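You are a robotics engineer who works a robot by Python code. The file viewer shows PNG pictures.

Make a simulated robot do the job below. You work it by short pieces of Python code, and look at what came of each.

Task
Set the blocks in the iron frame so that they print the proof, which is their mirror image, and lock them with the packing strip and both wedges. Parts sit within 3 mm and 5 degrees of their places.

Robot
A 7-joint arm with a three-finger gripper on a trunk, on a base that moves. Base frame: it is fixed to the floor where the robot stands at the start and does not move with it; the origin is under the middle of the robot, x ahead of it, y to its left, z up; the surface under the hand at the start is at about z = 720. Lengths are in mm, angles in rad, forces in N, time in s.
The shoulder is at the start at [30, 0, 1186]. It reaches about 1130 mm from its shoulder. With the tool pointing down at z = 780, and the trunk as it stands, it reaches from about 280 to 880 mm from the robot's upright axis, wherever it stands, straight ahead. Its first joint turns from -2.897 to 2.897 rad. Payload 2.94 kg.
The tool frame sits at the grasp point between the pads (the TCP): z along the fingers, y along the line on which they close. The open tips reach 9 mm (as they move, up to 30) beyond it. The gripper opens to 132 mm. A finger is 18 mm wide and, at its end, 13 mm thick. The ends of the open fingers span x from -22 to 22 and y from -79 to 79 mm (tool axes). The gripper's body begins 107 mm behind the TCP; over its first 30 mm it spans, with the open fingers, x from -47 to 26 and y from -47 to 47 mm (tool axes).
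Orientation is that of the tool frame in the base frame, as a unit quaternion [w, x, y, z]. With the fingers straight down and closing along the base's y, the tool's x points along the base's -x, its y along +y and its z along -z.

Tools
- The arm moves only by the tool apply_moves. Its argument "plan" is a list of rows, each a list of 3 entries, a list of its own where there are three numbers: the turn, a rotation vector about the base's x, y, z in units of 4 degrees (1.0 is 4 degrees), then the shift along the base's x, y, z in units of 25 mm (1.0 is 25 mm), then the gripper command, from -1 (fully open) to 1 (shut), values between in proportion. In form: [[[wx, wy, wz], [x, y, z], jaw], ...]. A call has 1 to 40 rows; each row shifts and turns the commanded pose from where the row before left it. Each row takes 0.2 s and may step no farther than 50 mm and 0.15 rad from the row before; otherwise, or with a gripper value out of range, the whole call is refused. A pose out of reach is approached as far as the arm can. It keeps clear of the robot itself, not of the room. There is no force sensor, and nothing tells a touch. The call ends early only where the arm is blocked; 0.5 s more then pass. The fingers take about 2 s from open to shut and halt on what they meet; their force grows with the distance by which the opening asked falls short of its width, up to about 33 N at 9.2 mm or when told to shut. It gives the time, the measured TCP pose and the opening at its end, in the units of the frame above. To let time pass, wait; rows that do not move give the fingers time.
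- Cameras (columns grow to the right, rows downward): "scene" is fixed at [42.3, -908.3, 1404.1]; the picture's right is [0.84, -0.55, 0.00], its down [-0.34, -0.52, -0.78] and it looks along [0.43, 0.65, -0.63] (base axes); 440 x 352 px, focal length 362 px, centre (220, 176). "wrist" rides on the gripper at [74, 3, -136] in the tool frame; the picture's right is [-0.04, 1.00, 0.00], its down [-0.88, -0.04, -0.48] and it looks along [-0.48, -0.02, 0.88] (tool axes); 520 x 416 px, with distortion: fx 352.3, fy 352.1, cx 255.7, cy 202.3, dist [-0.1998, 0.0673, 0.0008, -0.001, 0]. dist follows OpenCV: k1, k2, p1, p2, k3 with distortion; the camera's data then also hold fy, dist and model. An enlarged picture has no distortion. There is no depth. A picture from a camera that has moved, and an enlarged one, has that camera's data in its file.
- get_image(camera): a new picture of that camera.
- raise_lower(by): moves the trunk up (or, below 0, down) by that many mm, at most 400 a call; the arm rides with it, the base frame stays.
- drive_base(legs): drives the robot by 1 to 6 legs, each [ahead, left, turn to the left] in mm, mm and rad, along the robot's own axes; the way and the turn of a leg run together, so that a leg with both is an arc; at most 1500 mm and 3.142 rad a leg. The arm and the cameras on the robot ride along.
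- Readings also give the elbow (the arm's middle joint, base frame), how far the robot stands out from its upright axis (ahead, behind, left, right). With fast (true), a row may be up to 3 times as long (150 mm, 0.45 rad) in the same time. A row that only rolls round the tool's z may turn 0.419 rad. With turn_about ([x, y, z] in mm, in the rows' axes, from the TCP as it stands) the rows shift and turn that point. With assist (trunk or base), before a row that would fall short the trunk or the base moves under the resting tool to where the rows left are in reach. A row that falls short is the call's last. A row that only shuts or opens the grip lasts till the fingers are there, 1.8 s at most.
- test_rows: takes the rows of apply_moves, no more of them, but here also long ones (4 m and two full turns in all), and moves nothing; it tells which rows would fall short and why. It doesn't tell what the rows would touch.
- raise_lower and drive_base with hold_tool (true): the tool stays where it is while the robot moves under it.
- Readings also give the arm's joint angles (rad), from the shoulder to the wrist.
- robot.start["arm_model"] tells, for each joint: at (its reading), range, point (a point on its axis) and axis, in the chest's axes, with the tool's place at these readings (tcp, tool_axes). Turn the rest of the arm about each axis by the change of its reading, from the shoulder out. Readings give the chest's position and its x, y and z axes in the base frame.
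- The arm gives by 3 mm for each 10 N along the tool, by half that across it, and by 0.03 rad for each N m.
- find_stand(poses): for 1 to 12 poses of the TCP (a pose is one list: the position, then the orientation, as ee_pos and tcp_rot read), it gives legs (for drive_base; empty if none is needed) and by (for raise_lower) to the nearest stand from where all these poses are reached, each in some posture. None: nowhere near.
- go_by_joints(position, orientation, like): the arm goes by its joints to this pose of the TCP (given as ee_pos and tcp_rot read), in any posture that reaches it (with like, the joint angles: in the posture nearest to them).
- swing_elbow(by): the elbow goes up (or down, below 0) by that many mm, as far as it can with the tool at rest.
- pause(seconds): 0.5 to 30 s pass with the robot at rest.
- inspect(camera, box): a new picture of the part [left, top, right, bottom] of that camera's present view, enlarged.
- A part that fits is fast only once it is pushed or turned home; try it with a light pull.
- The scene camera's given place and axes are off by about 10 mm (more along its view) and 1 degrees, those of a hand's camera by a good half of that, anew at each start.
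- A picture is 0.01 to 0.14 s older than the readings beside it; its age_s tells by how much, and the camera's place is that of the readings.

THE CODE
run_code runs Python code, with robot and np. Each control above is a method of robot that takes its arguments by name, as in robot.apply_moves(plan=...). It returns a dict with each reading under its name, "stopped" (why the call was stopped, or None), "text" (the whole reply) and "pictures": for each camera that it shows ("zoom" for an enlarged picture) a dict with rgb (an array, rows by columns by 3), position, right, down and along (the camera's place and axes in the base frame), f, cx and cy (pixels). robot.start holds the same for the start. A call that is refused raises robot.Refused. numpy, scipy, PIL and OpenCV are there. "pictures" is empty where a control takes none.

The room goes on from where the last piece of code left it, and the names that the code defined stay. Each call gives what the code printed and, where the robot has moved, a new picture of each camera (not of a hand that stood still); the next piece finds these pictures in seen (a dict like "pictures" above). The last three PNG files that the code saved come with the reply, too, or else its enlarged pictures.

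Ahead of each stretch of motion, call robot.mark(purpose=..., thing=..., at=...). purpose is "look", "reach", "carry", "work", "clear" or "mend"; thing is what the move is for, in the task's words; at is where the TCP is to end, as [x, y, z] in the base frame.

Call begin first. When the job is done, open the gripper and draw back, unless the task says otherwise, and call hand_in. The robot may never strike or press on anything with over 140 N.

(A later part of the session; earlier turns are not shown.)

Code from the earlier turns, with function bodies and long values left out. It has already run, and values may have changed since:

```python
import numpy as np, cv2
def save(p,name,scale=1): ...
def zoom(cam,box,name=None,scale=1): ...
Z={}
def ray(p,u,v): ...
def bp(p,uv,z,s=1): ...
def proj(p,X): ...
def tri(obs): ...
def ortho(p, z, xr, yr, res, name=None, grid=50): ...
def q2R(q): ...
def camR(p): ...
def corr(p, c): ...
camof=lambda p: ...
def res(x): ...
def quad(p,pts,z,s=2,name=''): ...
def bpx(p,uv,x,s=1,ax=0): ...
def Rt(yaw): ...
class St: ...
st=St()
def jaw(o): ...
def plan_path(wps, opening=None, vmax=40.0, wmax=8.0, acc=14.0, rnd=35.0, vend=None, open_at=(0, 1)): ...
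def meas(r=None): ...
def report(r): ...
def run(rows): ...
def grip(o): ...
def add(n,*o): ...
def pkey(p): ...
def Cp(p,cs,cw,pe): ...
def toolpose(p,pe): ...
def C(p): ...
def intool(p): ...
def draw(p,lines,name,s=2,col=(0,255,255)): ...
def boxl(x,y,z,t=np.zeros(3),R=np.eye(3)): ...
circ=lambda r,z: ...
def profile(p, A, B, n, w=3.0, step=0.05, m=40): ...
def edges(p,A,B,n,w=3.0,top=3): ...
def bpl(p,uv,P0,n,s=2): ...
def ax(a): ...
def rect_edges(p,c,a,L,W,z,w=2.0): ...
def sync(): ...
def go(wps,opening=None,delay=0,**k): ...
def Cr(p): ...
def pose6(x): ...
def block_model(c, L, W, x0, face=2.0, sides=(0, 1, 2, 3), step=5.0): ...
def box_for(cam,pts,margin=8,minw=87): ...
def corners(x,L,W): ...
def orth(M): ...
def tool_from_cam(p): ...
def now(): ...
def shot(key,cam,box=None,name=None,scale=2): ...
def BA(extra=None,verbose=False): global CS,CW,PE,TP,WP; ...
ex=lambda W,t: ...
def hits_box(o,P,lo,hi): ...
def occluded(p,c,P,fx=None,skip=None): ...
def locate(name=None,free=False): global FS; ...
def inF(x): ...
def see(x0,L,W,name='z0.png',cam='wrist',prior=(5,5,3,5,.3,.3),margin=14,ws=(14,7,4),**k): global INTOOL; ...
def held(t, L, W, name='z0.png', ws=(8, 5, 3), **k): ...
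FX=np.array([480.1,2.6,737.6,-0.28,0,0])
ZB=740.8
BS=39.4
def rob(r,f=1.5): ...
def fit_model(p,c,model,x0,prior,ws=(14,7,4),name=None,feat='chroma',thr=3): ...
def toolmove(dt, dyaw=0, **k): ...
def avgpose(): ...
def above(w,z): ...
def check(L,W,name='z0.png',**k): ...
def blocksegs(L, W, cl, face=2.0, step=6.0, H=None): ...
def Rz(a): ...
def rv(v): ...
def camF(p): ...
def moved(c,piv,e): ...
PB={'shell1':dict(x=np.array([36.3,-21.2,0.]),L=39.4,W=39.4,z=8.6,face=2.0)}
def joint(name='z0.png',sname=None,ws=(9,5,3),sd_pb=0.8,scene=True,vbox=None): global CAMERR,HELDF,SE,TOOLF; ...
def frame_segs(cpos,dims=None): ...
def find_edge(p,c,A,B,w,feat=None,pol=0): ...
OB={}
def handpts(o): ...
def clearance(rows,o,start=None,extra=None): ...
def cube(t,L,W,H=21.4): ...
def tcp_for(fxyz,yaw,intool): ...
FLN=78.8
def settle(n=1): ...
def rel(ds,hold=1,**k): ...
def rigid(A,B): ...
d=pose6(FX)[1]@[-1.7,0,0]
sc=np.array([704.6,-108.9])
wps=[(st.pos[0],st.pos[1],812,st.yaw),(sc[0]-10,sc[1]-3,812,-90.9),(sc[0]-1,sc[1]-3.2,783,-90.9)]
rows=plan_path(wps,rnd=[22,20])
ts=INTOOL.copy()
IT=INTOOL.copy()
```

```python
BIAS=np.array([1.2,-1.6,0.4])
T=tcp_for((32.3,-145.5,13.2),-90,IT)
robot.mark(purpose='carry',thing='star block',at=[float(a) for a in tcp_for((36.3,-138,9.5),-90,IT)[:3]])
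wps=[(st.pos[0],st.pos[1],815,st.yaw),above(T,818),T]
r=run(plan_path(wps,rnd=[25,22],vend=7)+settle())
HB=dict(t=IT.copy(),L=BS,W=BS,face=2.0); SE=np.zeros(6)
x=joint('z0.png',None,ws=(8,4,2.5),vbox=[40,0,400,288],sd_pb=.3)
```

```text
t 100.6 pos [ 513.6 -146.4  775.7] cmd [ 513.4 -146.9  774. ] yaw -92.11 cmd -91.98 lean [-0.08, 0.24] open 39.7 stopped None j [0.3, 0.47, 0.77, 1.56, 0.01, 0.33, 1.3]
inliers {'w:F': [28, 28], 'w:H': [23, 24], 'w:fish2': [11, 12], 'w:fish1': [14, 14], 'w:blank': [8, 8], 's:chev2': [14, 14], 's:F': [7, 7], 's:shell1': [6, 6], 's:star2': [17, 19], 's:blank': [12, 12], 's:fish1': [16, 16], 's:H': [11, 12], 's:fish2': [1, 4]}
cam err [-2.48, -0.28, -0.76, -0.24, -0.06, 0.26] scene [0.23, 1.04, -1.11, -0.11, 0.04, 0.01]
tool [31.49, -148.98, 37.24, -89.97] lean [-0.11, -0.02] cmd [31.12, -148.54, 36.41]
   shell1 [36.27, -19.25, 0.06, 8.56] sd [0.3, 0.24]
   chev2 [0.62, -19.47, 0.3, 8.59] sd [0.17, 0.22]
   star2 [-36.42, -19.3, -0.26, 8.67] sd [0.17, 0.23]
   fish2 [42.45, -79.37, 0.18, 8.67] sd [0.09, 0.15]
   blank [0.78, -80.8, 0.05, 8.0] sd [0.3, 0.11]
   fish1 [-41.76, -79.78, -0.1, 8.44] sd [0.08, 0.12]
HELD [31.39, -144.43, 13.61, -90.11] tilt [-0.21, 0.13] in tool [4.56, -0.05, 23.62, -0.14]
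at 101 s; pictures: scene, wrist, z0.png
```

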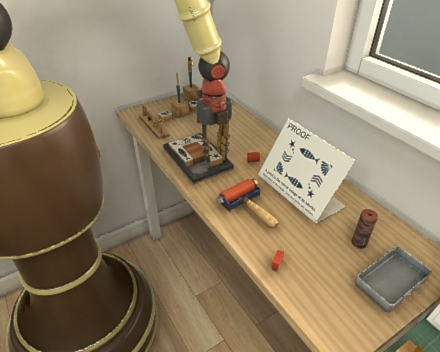

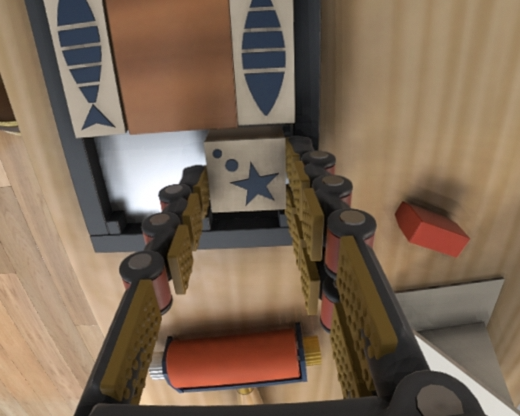

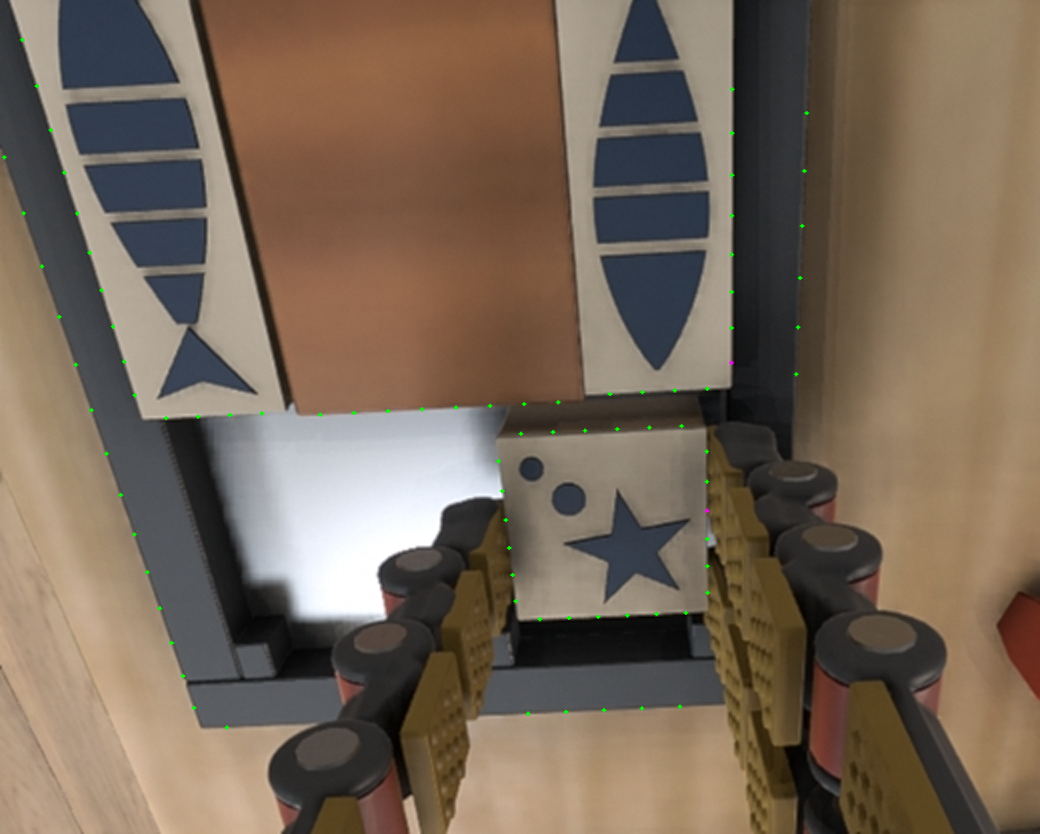

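```python
r=rel([(4.5,3,-2.5,0.1),(4.9,6.1,-3.5,0.1)],vmax=3.5,acc=3,rnd=2)
PB['blank']['x']=np.array([0.8,-79.8,0])
x=joint('z0.png',None,ws=(8,4,2.5),vbox=[40,0,400,288],sd_pb=.5)
```

```text
t 101.9 pos [ 519.7 -143.7  771.7] cmd [ 518.5 -140.9  770.5] yaw -91.95 cmd -91.88 lean [-0.16, 0.16] open 39.7 stopped None j [0.29, 0.49, 0.77, 1.55, 0.01, 0.34, 1.31]
inliers {'w:H': [18, 19], 'w:F': [27, 27], 'w:fish2': [8, 9], 'w:fish1': [15, 15], 'w:blank': [7, 8], 's:chev2': [9, 9], 's:F': [7, 7], 's:shell1': [7, 7], 's:star2': [16, 17], 's:blank': [7, 7], 's:fish1': [15, 16], 's:H': [12, 12], 's:fish2': [4, 4]}
cam err [-2.27, -0.47, -0.65, -0.15, 0.01, 0.31] scene [0.5, 1.63, -1.56, -0.11, 0.05, 0.01]
tool [36.6, -144.01, 33.3, -89.91] lean [-0.08, -0.05] cmd [36.02, -142.44, 32.91]
   shell1 [36.27, -19.32, 0.0, 8.59] sd [0.5, 0.31]
   chev2 [0.59, -19.34, 0.15, 8.62] sd [0.21, 0.31]
   star2 [-36.26, -19.18, -0.16, 8.63] sd [0.21, 0.3]
   fish2 [42.53, -79.37, 0.6, 8.66] sd [0.09, 0.5]
   blank [0.8, -80.22, 0.17, 7.93] sd [0.5, 0.15]
   fish1 [-41.76, -79.77, -0.09, 8.46] sd [0.09, 0.17]
HELD [36.5, -139.45, 9.8, -90.05] tilt [-0.51, -0.61] in tool [4.58, -0.06, 23.5, -0.14]
at 102 s; pictures: scene, wrist, z0.png
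```

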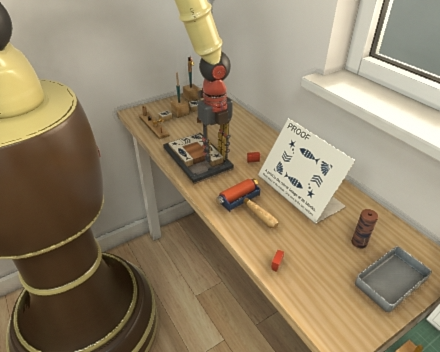

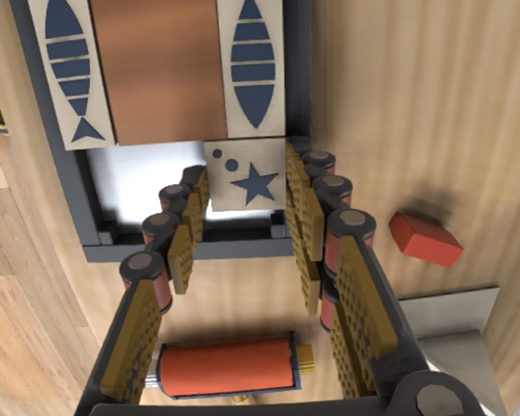

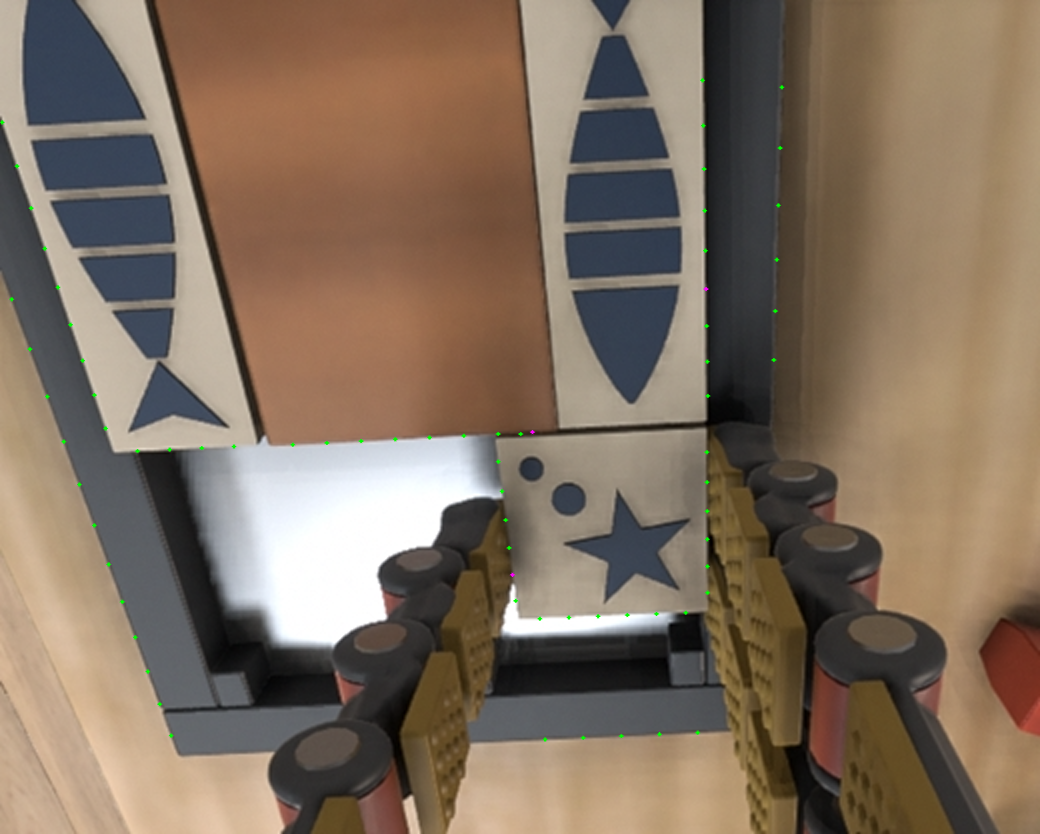

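```python
robot.mark(purpose='clear',thing='star block',at=[518,-141,810])
r=grip(47)
PB['star1']=dict(x=np.array([36.4,-139.3,0]),L=BS,W=BS,z=8.6,face=2.0); HB=None; PB['fish2']['x'][2]=0
X=quad(Z['a'],[(369,311),(471,278),(517,317),(414,351)],ZB,name='chev1'); c1=X.mean(0)
print('board',bp(C(Z['a']),[(371,565),(488,530),(255,295),(149,326)],730,2)[:,:2].tolist(), bp(C(Z['a']),[(220,335),(400,522),(334,455)],730,2)[:,:2].tolist(), bpx(C(Z['a']),[(210,238)],250,2,1), bpx(C(Z['a']),[(420,395),(398,375)],150,2,1))
wps=[(st.pos[0],st.pos[1],815,st.yaw),(515,60,835,-10),(c1[0]-1,c1[1]-10,820,2.6),(c1[0]-1,c1[1],785,2.6)]
rows=plan_path(wps,rnd=[22,50,20]); clearance(rows,46); clearance([[[0,0,0],[0,0,-18/25/2],0]]*2,42,start=wps[-1])
```

```text
t 102.8 pos [ 519.9 -143.4  772.1] cmd [ 518.5 -140.9  770.5] yaw -91.95 cmd -91.88 lean [-0.16, 0.16] open 47.3 stopped None j [0.29, 0.49, 0.77, 1.55, 0.01, 0.34, 1.31]
chev1 centre [512.3 193.7 740.8] sides [39.2 32.5 39.2 32.5] dirs [   2.5  -88.2 -177.6   91.8]
    [[492.2, 209.1], [531.3, 210.7], [532.3, 178.3], [493.2, 176.6]]
board [[431.09662892322706, 81.79829867304454], [470.9199644382491, 80.09279448266], [471.28241261919715, 258.66277447490074], [432.05358067382934, 258.6027280467879]] [[449.89923323515455, 239.77441608208846], [449.61260470510496, 99.47539774317693], [449.2992784628555, 147.77910219908586]] [[455.1 250.  760.7]] [[482.4 150.  740.7]
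 [475.6 150.  750.3]]
{'stand1': (17.9, [511.0, 194.0, 785.0]), 'pen1': (11.3, [511.0, 194.0, 785.0]), 'board': (0.3, [511.0, 192.0, 791.0])}
{'stand1': (17.0, [511.0, 194.0, 767.0]), 'pen1': (9.4, [511.0, 194.0, 779.0]), 'board': (0.4, [511.0, 194.0, 782.0])}
at 103 s; pictures: scene, wrist
```

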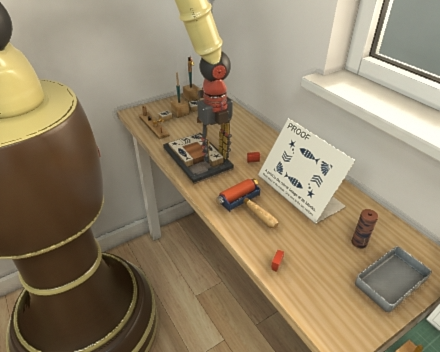

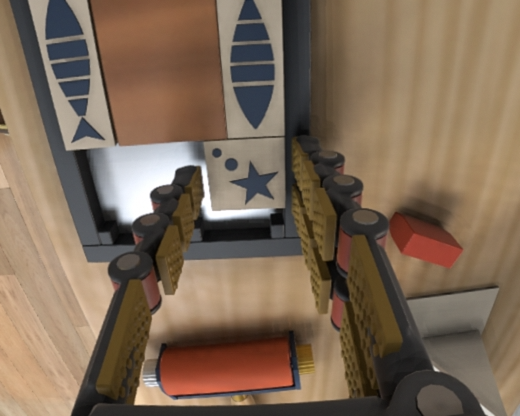

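```python
OB['board']=((430,78,719),(473,261,732)); OB['pegs']=((441,90,719),(459,250,768)); OB['flange']=((441,135,719),(486,160,756))
clearance(rows,46); clearance([[[0,0,0],[0,0,-18/25/2],0]]*2,42,start=wps[-1])
robot.mark(purpose='reach',thing='chevron block',at=[float(c1[0]),float(c1[1]),767])
r=go(wps,rnd=[22,50,20],opening=42,delay=4)
x=see([c1[0],c1[1],ZB,2.4],39.4,31.4,prior=(5,5,1.5,5,.2,.2),ws=(16,7,3))
```

```text
{'stand1': (17.9, [511.0, 194.0, 785.0]), 'pen1': (11.3, [511.0, 194.0, 785.0]), 'board': (25.6, [511.0, 194.0, 785.0]), 'pegs': (26.8, [511.0, 194.0, 785.0]), 'flange': (17.9, [511.0, 192.0, 789.0])}
{'stand1': (17.0, [511.0, 194.0, 767.0]), 'pen1': (9.4, [511.0, 194.0, 779.0]), 'board': (15.1, [511.0, 194.0, 767.0]), 'pegs': (26.4, [511.0, 194.0, 779.0]), 'flange': (15.8, [511.0, 194.0, 767.0])}
t 106.7 pos [513.1 192.4 785.4] cmd [511.3 193.7 785. ] yaw 2.52 cmd 2.60 lean [0.12, -0.11] open 42.0 stopped None j [-0.38, 0.47, 0.75, 1.55, -0.0, 0.36, 0.34]
seen [510.9, 192.98, 741.04, 2.48, 0.14, -0.02] (12, 24) in tool [2.22, 0.02, 44.93, 0.05]
at 107 s; pictures: scene, wrist, z0.png
```

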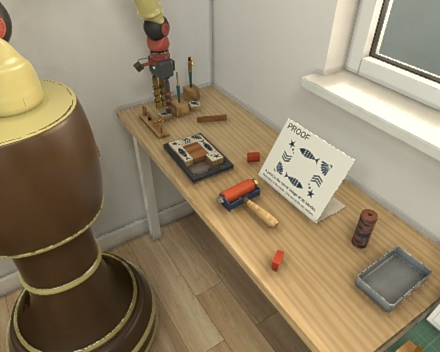

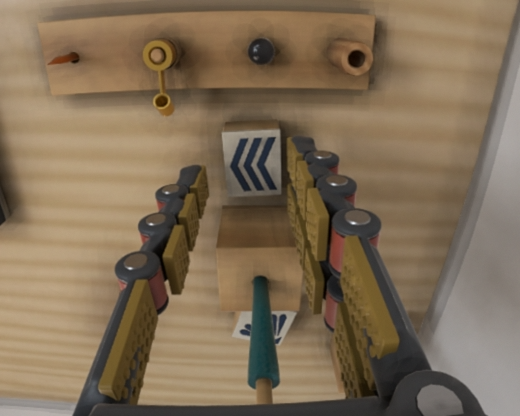

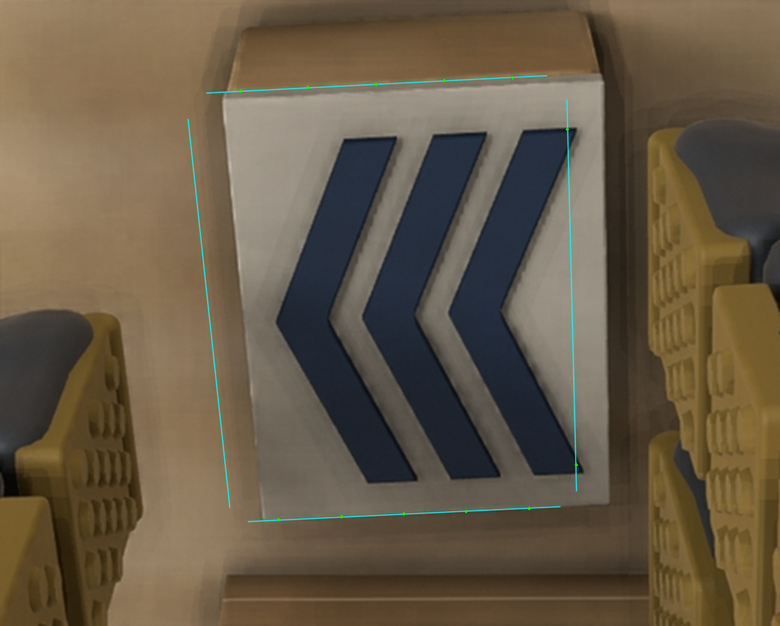

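```python
x=see([511,195.8,ZB,2.4],39.4,31.4,prior=(5,5,1.5,5,.2,.2),ws=(10,6,3)); ts=INTOOL.copy()
assert 2<ts[1]<4
r=toolmove((ts[0]-0.5,ts[1],ts[2]-27.0),ts[3],vmax=12,acc=5)
r=grip(27.0)
x=held([0.5,0,26.5,0],39.4,31.4,'z1.png',ws=(12,6,3)); IT=INTOOL.copy()
```

```text
seen [510.52, 195.96, 741.72, 2.35, 0.01, 0.34] (24, 24) in tool [2.47, 3.01, 44.25, -0.08]
t 108.0 pos [509.  196.1 766.9] cmd [509.2 196.6 767.8] yaw 2.41 cmd 2.52 lean [0.12, -0.11] open 42.0 stopped None j [-0.39, 0.5, 0.76, 1.53, -0.0, 0.34, 0.35]
t 108.9 pos [509.3 196.1 767.1] cmd [509.2 196.6 767.8] yaw 2.41 cmd 2.52 lean [0.12, -0.11] open 31.8 stopped None j [-0.39, 0.5, 0.76, 1.53, -0.0, 0.34, 0.35]
seen [511.43, 196.6, 740.95, 2.21, 0.15, 0.26] (23, 24) in tool [-0.64, -0.14, 27.61, -0.24]
at 109 s; pictures: scene, wrist, z0.png, z1.png
```

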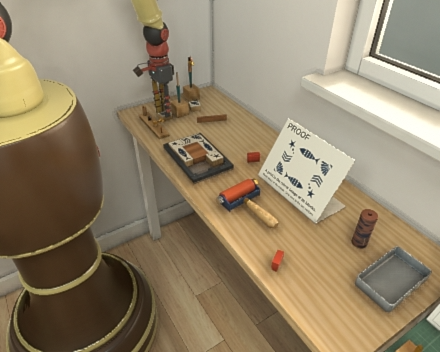

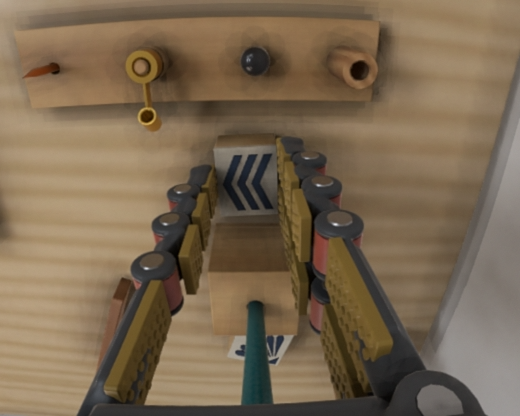

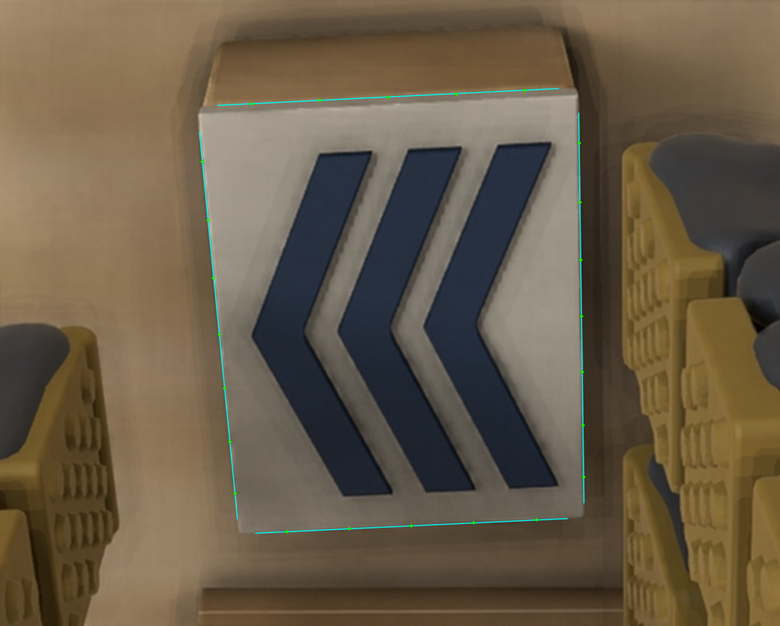

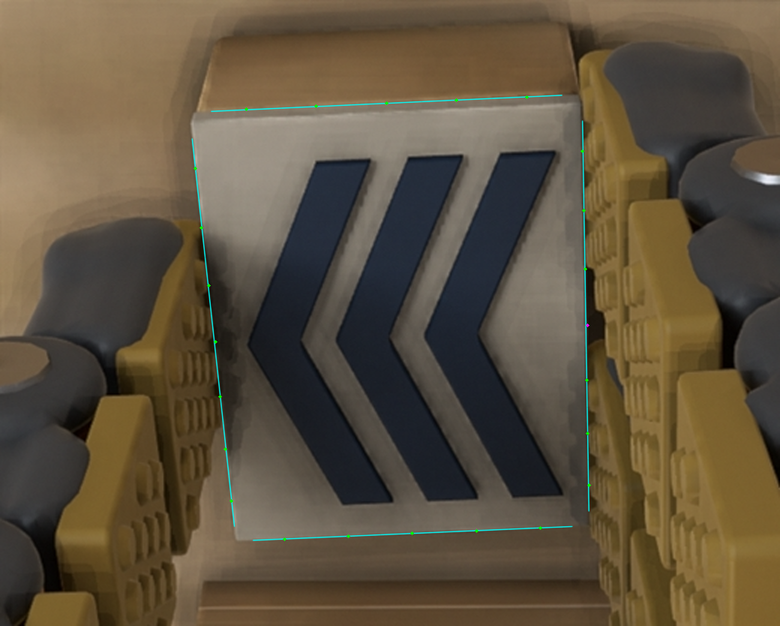

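```python
T=tcp_for((-3.8,-146,17.0),-90,IT)
robot.mark(purpose='carry',thing='chevron block',at=[float(a) for a in tcp_for((1,-138.5,14),-90,IT)[:3]])
wps=[(st.pos[0]-2,st.pos[1]-2,822,st.yaw),(495,90,835,-5),above(T,822),T]
rows=plan_path(wps,rnd=[22,40,22],vend=7,acc=10); clearance(rows,32,extra=cube(IT,39.4,31.4))
r=run(rows+settle())
HB=dict(t=IT.copy(),L=39.4,W=31.4,face=2.0); SE=np.zeros(6)
x=joint('z0.png',None,ws=(8,4,2.5),vbox=[70,0,430,288],sd_pb=.4)
```

```text
{'stand1': (18.9, [509.0, 197.0, 769.0]), 'pen1': (11.4, [509.0, 197.0, 769.0]), 'board': (13.9, [509.0, 197.0, 769.0]), 'pegs': (23.4, [497.0, 107.0, 832.0]), 'flange': (13.2, [506.0, 186.0, 814.0])}
t 113.5 pos [ 476.7 -143.7  782.3] cmd [ 477.5 -141.   781.8] yaw -91.78 cmd -91.83 lean [0.0, 0.16] open 31.8 stopped None j [0.32, 0.4, 0.81, 1.65, 0.02, 0.28, 1.27]
inliers {'w:H': [18, 20], 'w:F': [30, 30], 'w:fish2': [9, 9], 'w:blank': [9, 9], 'w:star1': [6, 6], 'w:fish1': [16, 17], 's:chev2': [6, 6], 's:F': [11, 11], 's:star2': [13, 14], 's:blank': [4, 4], 's:fish1': [18, 19], 's:H': [10, 12], 's:star1': [2, 6], 's:shell1': [3, 3]}
cam err [-1.12, -0.72, -0.22, -0.09, 0.17, 0.21] scene [0.22, 0.75, -0.92, -0.1, 0.0, -0.04]
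tool [-3.69, -146.92, 44.12, -89.88] lean [-0.39, 0.11] cmd [-4.91, -143.8, 44.21]
   shell1 [36.79, -19.32, 0.3, 8.65] sd [0.25, 0.4]
   chev2 [0.66, -19.31, 0.2, 8.61] sd [0.29, 0.27]
   star2 [-36.43, -19.14, -0.3, 8.6] sd [0.19, 0.27]
   fish2 [42.55, -79.37, 0.05, 8.6] sd [0.09, 0.4]
   blank [0.94, -80.25, 0.17, 7.87] sd [0.15, 0.14]
   fish1 [-41.71, -79.76, -0.16, 8.5] sd [0.08, 0.14]
   star1 [36.5, -139.54, 0.16, 8.62] sd [0.09, 0.3]
HELD [-3.9, -147.36, 16.94, -90.13] tilt [-0.21, -0.51] in tool [-0.49, -0.03, 27.18, -0.25]
at 114 s; pictures: scene, wrist, z0.png
```

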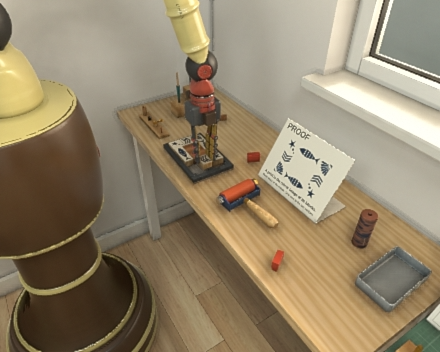

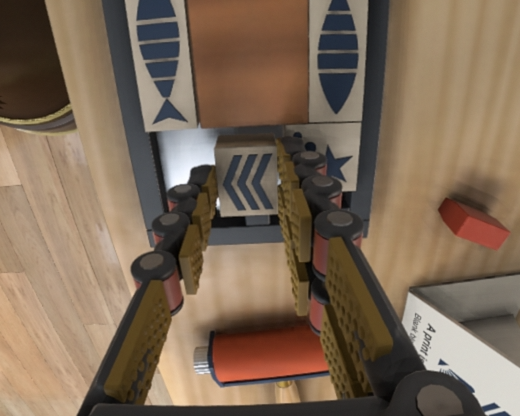

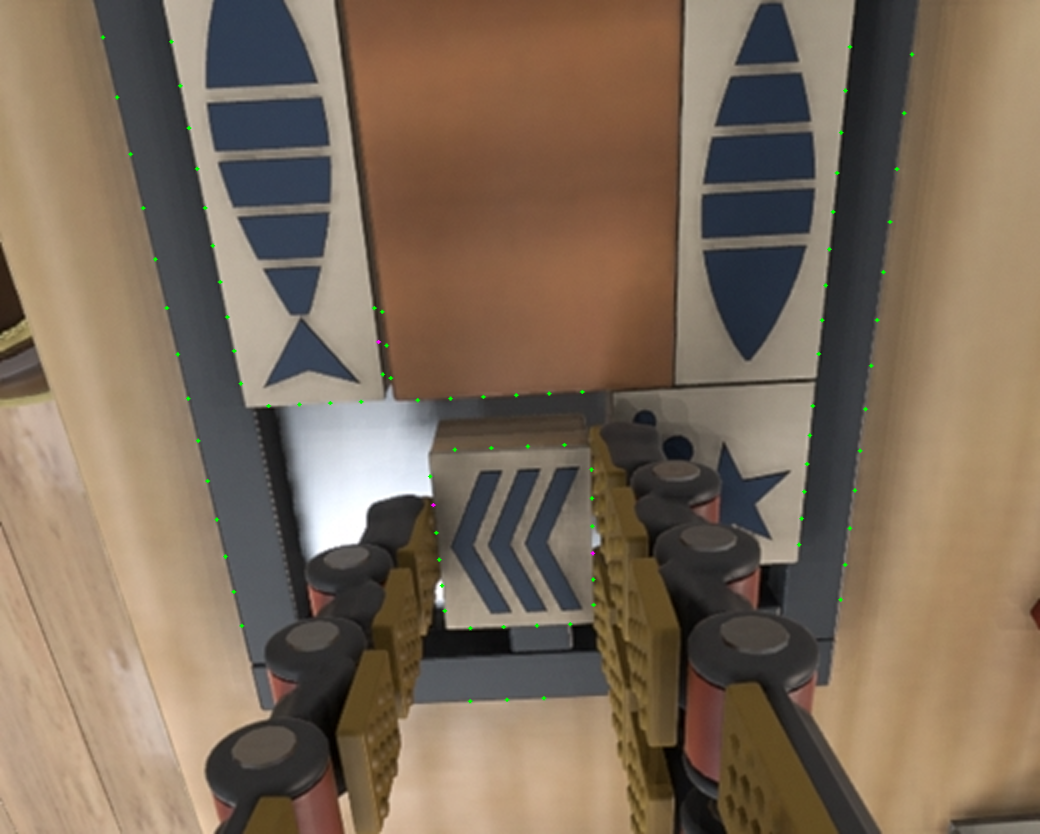

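```python
r=rel([(3.5,7.5,-2.2,0.1),(4.9,9.0,-2.4,0.1)],vmax=3.5,acc=3,rnd=2)
PB['blank']['x']=np.array([0.9,-79.6,0])
x=joint('z0.png',None,ws=(8,4,2.5),vbox=[70,0,430,288],sd_pb=.4)
```

```text
t 114.8 pos [ 483.9 -134.9  779.4] cmd [ 482.7 -132.2  779.4] yaw -91.62 cmd -91.73 lean [-0.24, 0.08] open 31.8 stopped None j [0.29, 0.41, 0.81, 1.64, 0.0, 0.28, 1.31]
inliers {'w:H': [18, 20], 'w:F': [32, 32], 'w:fish2': [10, 10], 'w:star1': [3, 3], 'w:fish1': [15, 19], 'w:blank': [4, 5], 's:chev2': [9, 9], 's:F': [11, 12], 's:star2': [16, 18], 's:blank': [0, 3], 's:fish1': [19, 21], 's:H': [10, 12], 's:star1': [10, 10], 's:shell1': [3, 3]}
cam err [-0.76, 0.01, -0.46, -0.08, 0.51, 0.19] scene [0.6, 1.36, -1.47, -0.14, -0.0, -0.07]
tool [0.73, -137.67, 41.28, -89.77] lean [-0.71, -0.05] cmd [-0.01, -134.8, 41.81]
   shell1 [36.94, -19.32, 0.34, 8.62] sd [0.24, 0.4]
   chev2 [0.82, -19.37, 0.07, 8.6] sd [0.19, 0.3]
   star2 [-36.21, -19.24, -0.3, 8.61] sd [0.19, 0.28]
   fish2 [42.63, -79.37, 0.06, 8.6] sd [0.09, 0.4]
   blank [0.1, -79.41, -1.03, 7.89] sd [0.23, 0.23]
   fish1 [-41.62, -79.86, -0.16, 8.51] sd [0.08, 0.15]
   star1 [36.63, -139.57, 0.42, 8.66] sd [0.12, 0.27]
HELD [0.37, -138.2, 14.06, -90.04] tilt [0.17, -0.49] in tool [-0.5, -0.03, 27.23, -0.28]
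at 115 s; pictures: scene, wrist, z0.png
```

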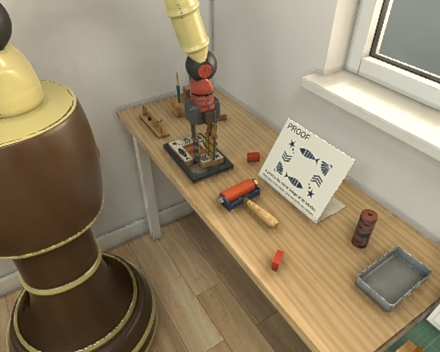

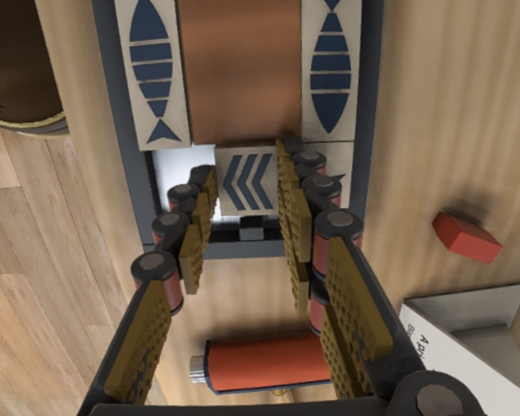

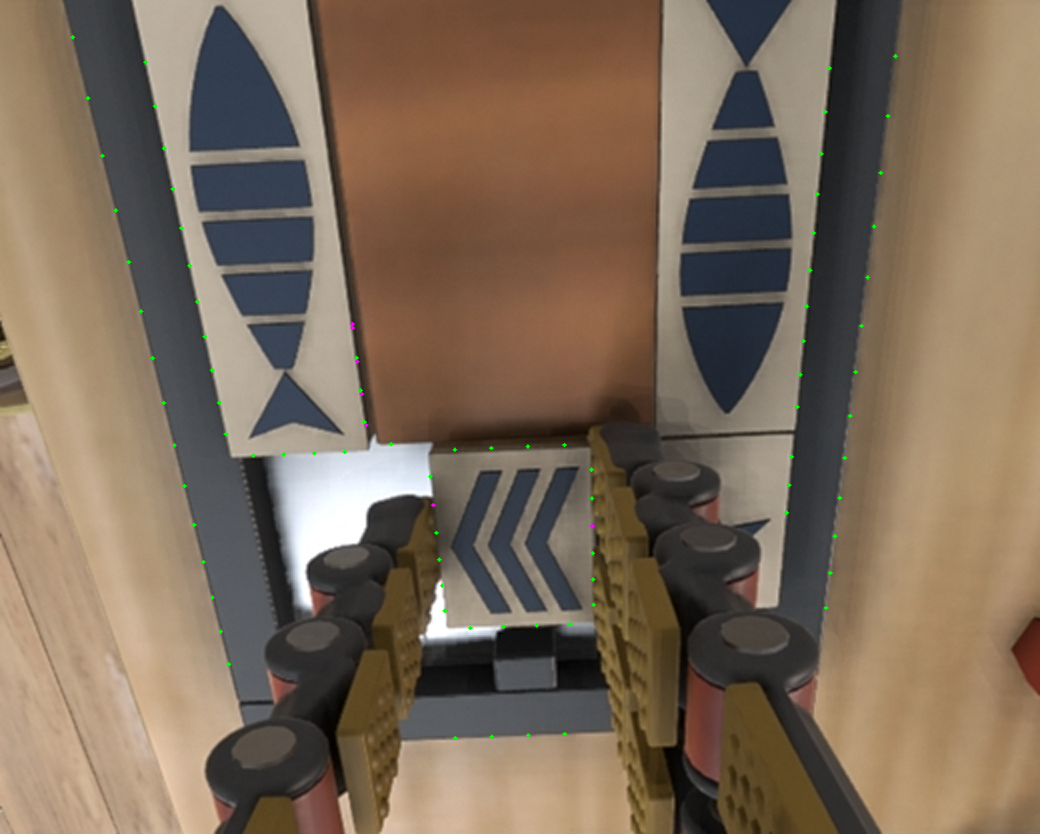

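```python
robot.mark(purpose='clear',thing='chevron block',at=[483,-132,820])
r=grip(38)
PB['chev1']=dict(x=np.array([0.4,-138.3,0]),L=31.4,W=BS,z=8.6,face=2.0,sdz=1.5); HB=None; PB['blank']['x']=np.array([0.9,-79.0,0])
x=joint('z0.png',None,ws=(6,4,2.5),vbox=[70,0,430,288],sd_pb=.4); PB['chev1']['sdz']=.15
s2=np.array([642.3,202.0])
OB['stand1']=((551,172,719),(601,223,767.5)); OB['stand2']=((649,261,719),(701,312,767.5)); OB['pen1']=((570,192.5,760),(582,204.5,884.5))
for yaw in (-16.9,163.1):
    print(yaw); clearance([[[0,0,0],[0,0,-80/25/8],0]]*8,48,start=(s2[0],s2[1],847,yaw))
```

```text
t 115.8 pos [ 483.2 -133.4  779.7] cmd [ 482.7 -132.2  779.4] yaw -91.62 cmd -91.73 lean [-0.24, 0.08] open 38.0 stopped None j [0.29, 0.41, 0.81, 1.64, 0.0, 0.28, 1.31]
inliers {'w:chev1': [10, 10], 'w:F': [30, 30], 'w:fish2': [10, 10], 'w:star1': [2, 2], 'w:fish1': [15, 15], 'w:blank': [2, 2], 's:chev2': [9, 9], 's:F': [13, 13], 's:star2': [16, 18], 's:blank': [0, 1], 's:fish1': [18, 18], 's:chev1': [6, 6], 's:star1': [9, 9], 's:shell1': [5, 5]}
cam err [-0.15, 0.65, -1.41, -0.02, 0.02, 0.22] scene [0.75, 1.66, -1.59, -0.19, -0.01, -0.1]
tool [0.85, -136.12, 40.98, -89.74] lean [-0.29, -0.1] cmd [-0.01, -134.8, 41.81]
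   shell1 [37.09, -19.32, 0.22, 8.61] sd [0.2, 0.4]
   chev2 [0.91, -19.38, -0.01, 8.61] sd [0.18, 0.29]
   star2 [-36.08, -19.24, -0.33, 8.62] sd [0.18, 0.28]
   fish2 [42.49, -79.37, 0.09, 8.59] sd [0.09, 0.4]
   blank [0.9, -78.98, -0.09, 7.83] sd [0.4, 0.24]
   fish1 [-41.67, -79.7, -0.12, 8.62] sd [0.08, 0.15]
   star1 [36.65, -139.45, 0.92, 8.66] sd [0.13, 0.27]
   chev1 [0.54, -138.66, -0.3, 8.38] sd [0.11, 0.15]
-16.9
{'stand1': (20.1, [642.0, 202.0, 767.0]), 'stand2': (14.5, [642.0, 202.0, 767.0]), 'pen1': (12.5, [642.0, 202.0, 767.0])}
163.1
{'stand1': (7.5, [642.0, 202.0, 767.0]), 'stand2': (14.4, [642.0, 202.0, 780.0]), 'pen1': (8.1, [642.0, 202.0, 767.0])}
at 116 s; pictures: scene, wrist, z0.png
```

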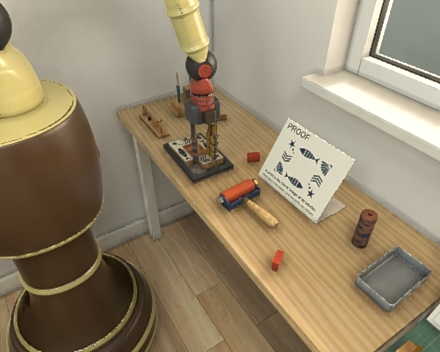

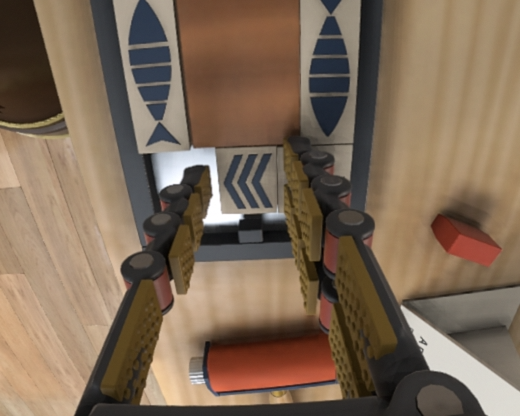

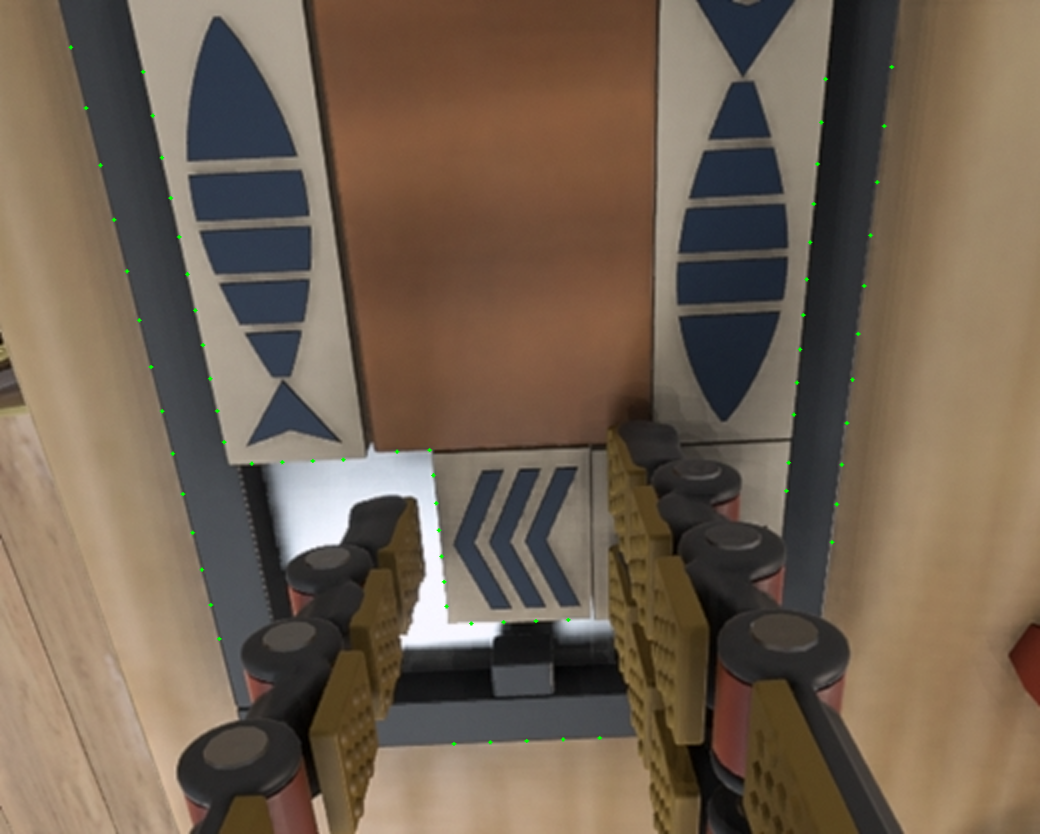

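```python
wps=[(st.pos[0],st.pos[1],818,st.yaw),(640,90,835,-25),(s2[0],s2[1]-8,822,-16.9),(s2[0]-1,s2[1]+0.5,790,-16.9)]
rows=plan_path(wps,rnd=[22,50,18]); clearance(rows,48)
robot.mark(purpose='reach',thing='shell block',at=[float(s2[0]),float(s2[1]),767])
r=go(wps,rnd=[22,50,18],opening=48,delay=4)
x=see([s2[0],s2[1],ZB,-16.9],BS,BS,prior=(5,5,1.5,5,.2,.2),ws=(24,8,3))
```

```text
{'stand1': (21.1, [641.0, 203.0, 790.0]), 'stand2': (17.8, [641.0, 203.0, 790.0])}
t 120.1 pos [643.6 199.3 789.3] cmd [641.3 202.5 790. ] yaw -16.91 cmd -16.90 lean [0.23, -0.03] open 48.0 stopped None j [-0.31, 0.7, 0.6, 1.24, 0.0, 0.59, 0.61]
seen [641.87, 203.8, 740.84, -16.95, 0.07, 0.13] (28, 28) in tool [2.62, 2.14, 48.44, -0.04]
at 120 s; pictures: scene, wrist, z0.png
```

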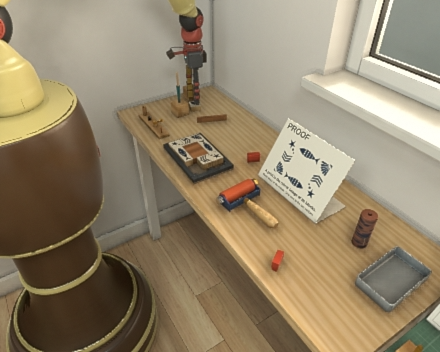

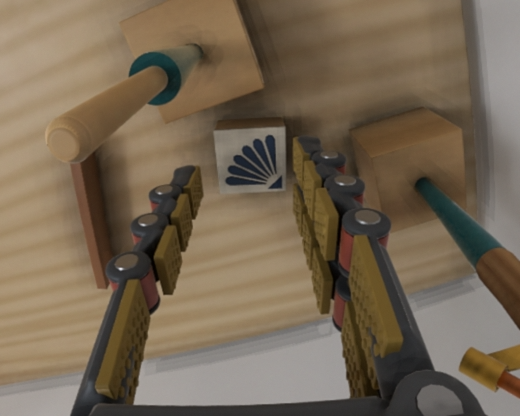

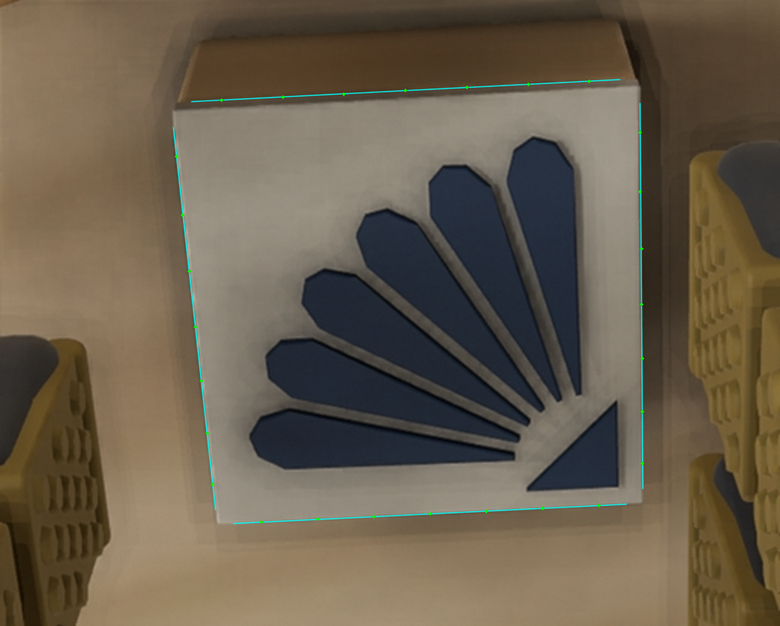

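```python
ts=INTOOL.copy()
r=toolmove((ts[0],ts[1],ts[2]-26.7),ts[3],vmax=12,acc=5)
r=grip(35.0)
x=held([0,0,26.5,0],BS,BS,ws=(14,6,3)); IT=INTOOL.copy()
T=tcp_for((-41.0,-146,25.0),-180,IT); print(T)
wps=[(st.pos[0]+2,st.pos[1]-2,828,st.yaw),(635,90,838,-35),above(T,828),T]
rows=plan_path(wps,rnd=[22,40,18],vend=7,acc=11); clearance(rows,40,extra=cube(IT,BS,BS)); print(len(rows)); print(robot.test_rows(plan=rows+[[[0,0,0],[0.2,0.3,-0.5],0.4]])['text'])
```

```text
t 121.5 pos [639.6 203.7 768.8] cmd [639.4 205.3 768.3] yaw -16.91 cmd -16.94 lean [0.23, -0.03] open 48.0 stopped None j [-0.32, 0.74, 0.6, 1.23, -0.0, 0.56, 0.62]
t 122.5 pos [639.9 203.8 768.7] cmd [639.4 205.3 768.3] yaw -16.91 cmd -16.94 lean [0.11, -0.02] open 39.5 stopped None j [-0.32, 0.74, 0.6, 1.23, -0.0, 0.56, 0.62]
seen [642.77, 202.73, 739.86, -17.17, 0.14, -0.18] (28, 28) in tool [-2.33, -0.16, 28.22, -0.3]
[ 442.5 -140.7  790.4 -181.8]
{'stand1': (16.1, [639.0, 205.0, 770.0]), 'stand2': (16.1, [639.0, 205.0, 770.0]), 'pen1': (15.6, [639.0, 205.0, 770.0])}
28
every row is in reach
at 123 s; pictures: scene, wrist, z0.png
```

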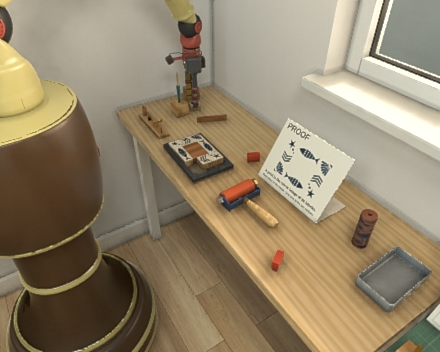

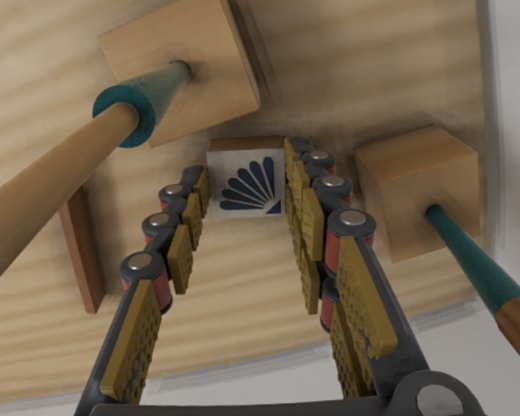

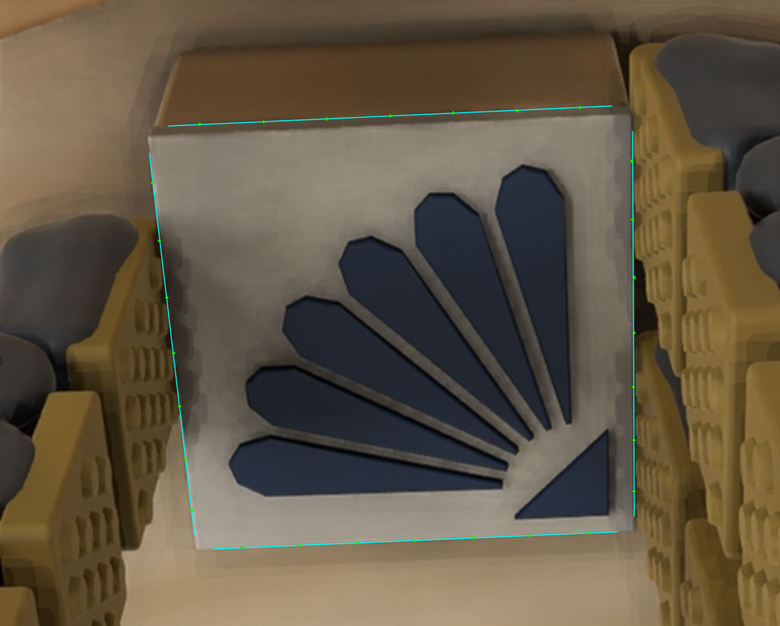

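```python
robot.mark(purpose='carry',thing='shell block',at=[float(a) for a in tcp_for((-35.5,-138.8,13.5),-180,IT)[:3]])
r=run(rows+settle())
HB=dict(t=IT.copy(),L=BS,W=BS,face=2.0); SE=np.zeros(6)
PB['shell1']['x']=np.array([36.4,-19.5,0]); PB['star2']['x']=np.array([-36.4,-19.5,0]); PB['star1']['x'][2]=0.2
x=joint('z0.png','z1.png',ws=(9,4,2.5),vbox=[60,0,420,288],sd_pb=.4)
```

```text
t 129.2 pos [ 444.2 -141.4  792.8] cmd [ 442.5 -140.7  790.4] yaw 177.94 cmd -181.78 lean [-0.23, 0.12] open 39.5 stopped None j [0.33, 0.33, 0.84, 1.73, 0.01, 0.24, 2.83]
inliers {'w:star2': [12, 18], 'w:F': [20, 20], 'w:chev2': [6, 6], 'w:blank': [3, 4], 'w:fish1': [6, 6], 'w:H': [24, 24], 'w:chev1': [10, 10], 'w:star1': [5, 5], 'w:fish2': [2, 2], 'w:shell1': [2, 2], 's:chev2': [5, 5], 's:H': [7, 7], 's:F': [17, 17], 's:star2': [12, 17], 's:fish1': [11, 11], 's:chev1': [1, 1], 's:star1': [11, 12], 's:fish2': [7, 7]}
cam err [-1.33, 0.98, -0.77, -0.11, 0.24, 0.1] scene [0.28, 0.71, -0.97, -0.12, 0.01, 0.04]
tool [-38.19, -145.4, 53.55, 179.89] lean [-0.43, 0.07] cmd [-39.92, -144.6, 52.82]
   shell1 [36.57, -19.5, 0.1, 8.6] sd [0.17, 0.4]
   chev2 [0.65, -19.37, 0.08, 8.64] sd [0.12, 0.32]
   star2 [-36.46, -19.44, -0.01, 8.64] sd [0.11, 0.15]
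   fish2 [43.1, -79.37, 0.09, 8.65] sd [0.12, 0.4]
   blank [0.9, -79.24, -0.23, 7.82] sd [0.4, 0.15]
   fish1 [-41.73, -79.7, -0.12, 8.5] sd [0.11, 0.4]
   star1 [37.14, -139.41, 0.06, 8.53] sd [0.17, 0.12]
   chev1 [0.52, -138.7, -0.49, 8.58] sd [0.16, 0.11]
HELD [-40.82, -145.3, 25.2, 179.62] tilt [0.63, -0.08] in tool [-2.41, -0.06, 28.37, -0.27]
at 129 s; pictures: scene, wrist, z0.png, z1.png
```

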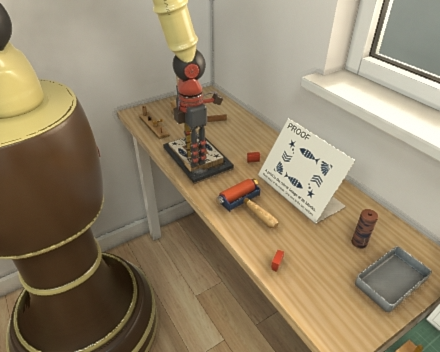

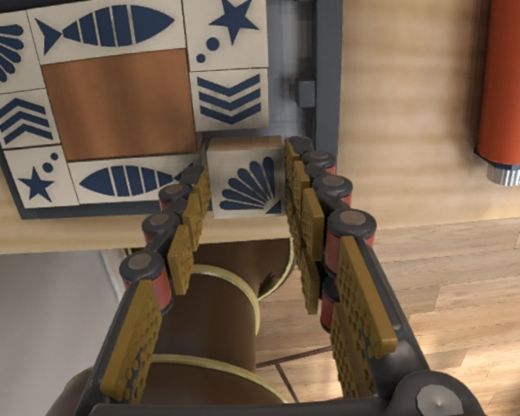

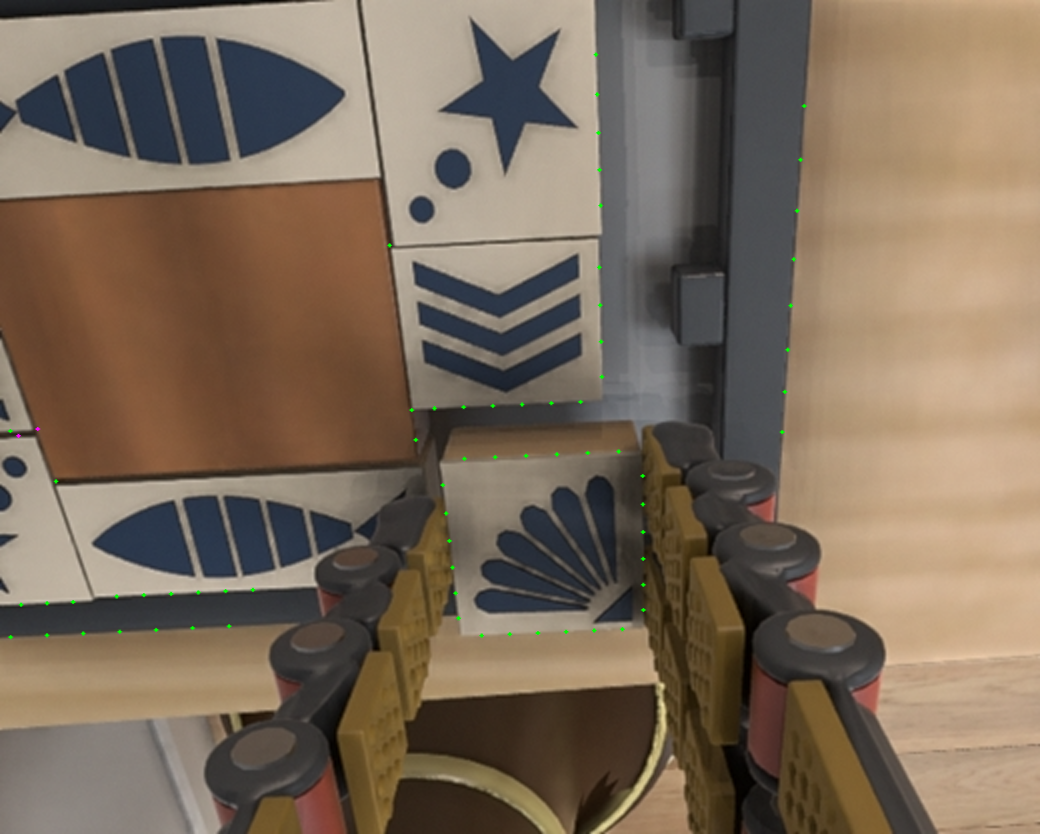

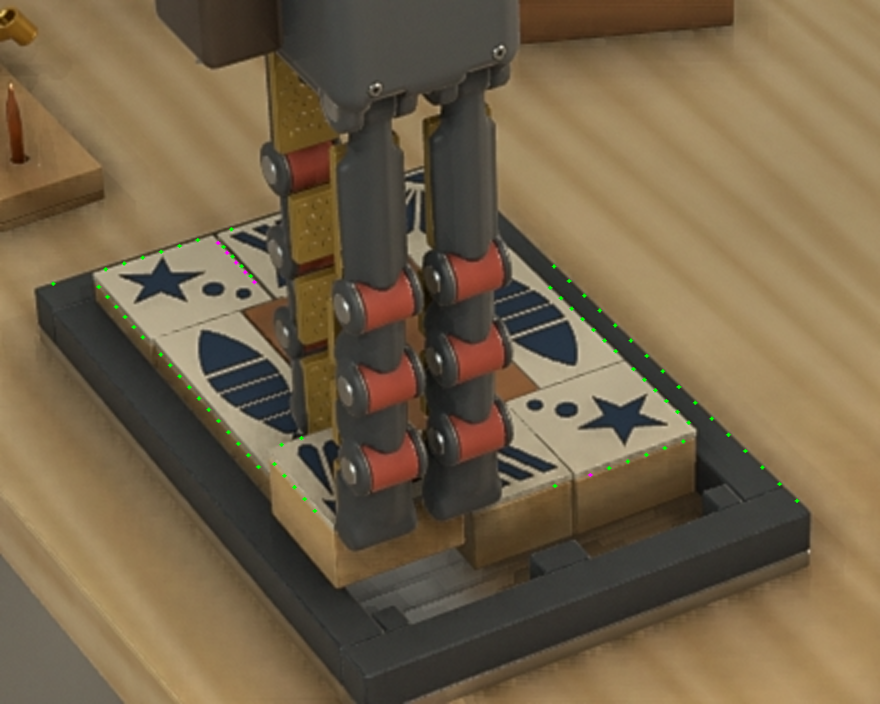

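```python
r=rel([(6.0,4.0,-0.8,0.3)],vmax=3,acc=3)
x=joint('z0.png',None,ws=(7,4,2.5),vbox=[60,0,420,288],sd_pb=.4)
```

```text
t 130.3 pos [ 450.1 -138.9  789.2] cmd [ 448.6 -136.9  789.6] yaw 178.51 cmd -181.48 lean [-0.23, 0.23] open 39.5 stopped None j [0.32, 0.34, 0.84, 1.72, 0.01, 0.25, 2.83]
inliers {'w:star2': [13, 19], 'w:fish1': [5, 9], 'w:F': [20, 20], 'w:chev2': [6, 6], 'w:blank': [7, 8], 'w:H': [24, 24], 'w:chev1': [10, 10], 'w:star1': [5, 5], 'w:fish2': [7, 7], 'w:shell1': [2, 2], 's:chev2': [8, 8], 's:H': [7, 7], 's:F': [15, 16], 's:star2': [13, 18], 's:blank': [0, 3], 's:fish1': [12, 16], 's:chev1': [1, 1], 's:star1': [11, 12], 's:fish2': [7, 7]}
cam err [-0.85, 0.72, -0.78, 0.01, 0.42, 0.03] scene [0.54, 1.1, -1.38, -0.14, 0.0, 0.08]
tool [-33.16, -142.45, 51.85, -179.58] lean [-0.7, 0.11] cmd [-33.92, -140.6, 52.02]
   shell1 [36.92, -19.5, 0.3, 8.6] sd [0.17, 0.4]
   chev2 [0.72, -19.42, 0.09, 8.55] sd [0.12, 0.29]
   star2 [-36.45, -19.56, -0.16, 8.62] sd [0.11, 0.14]
   fish2 [43.17, -79.37, 0.0, 8.61] sd [0.1, 0.4]
   blank [-0.24, -79.21, 0.14, 7.97] sd [0.21, 0.18]
   fish1 [-41.7, -79.7, -0.09, 8.57] sd [0.11, 0.4]
   star1 [37.21, -139.43, 0.07, 8.53] sd [0.16, 0.12]
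   chev1 [0.8, -138.75, -0.42, 8.57] sd [0.15, 0.11]
HELD [-35.95, -142.33, 23.44, -179.89] tilt [0.98, -0.21] in tool [-2.44, -0.08, 28.44, -0.3]
at 130 s; pictures: scene, wrist, z0.png
```

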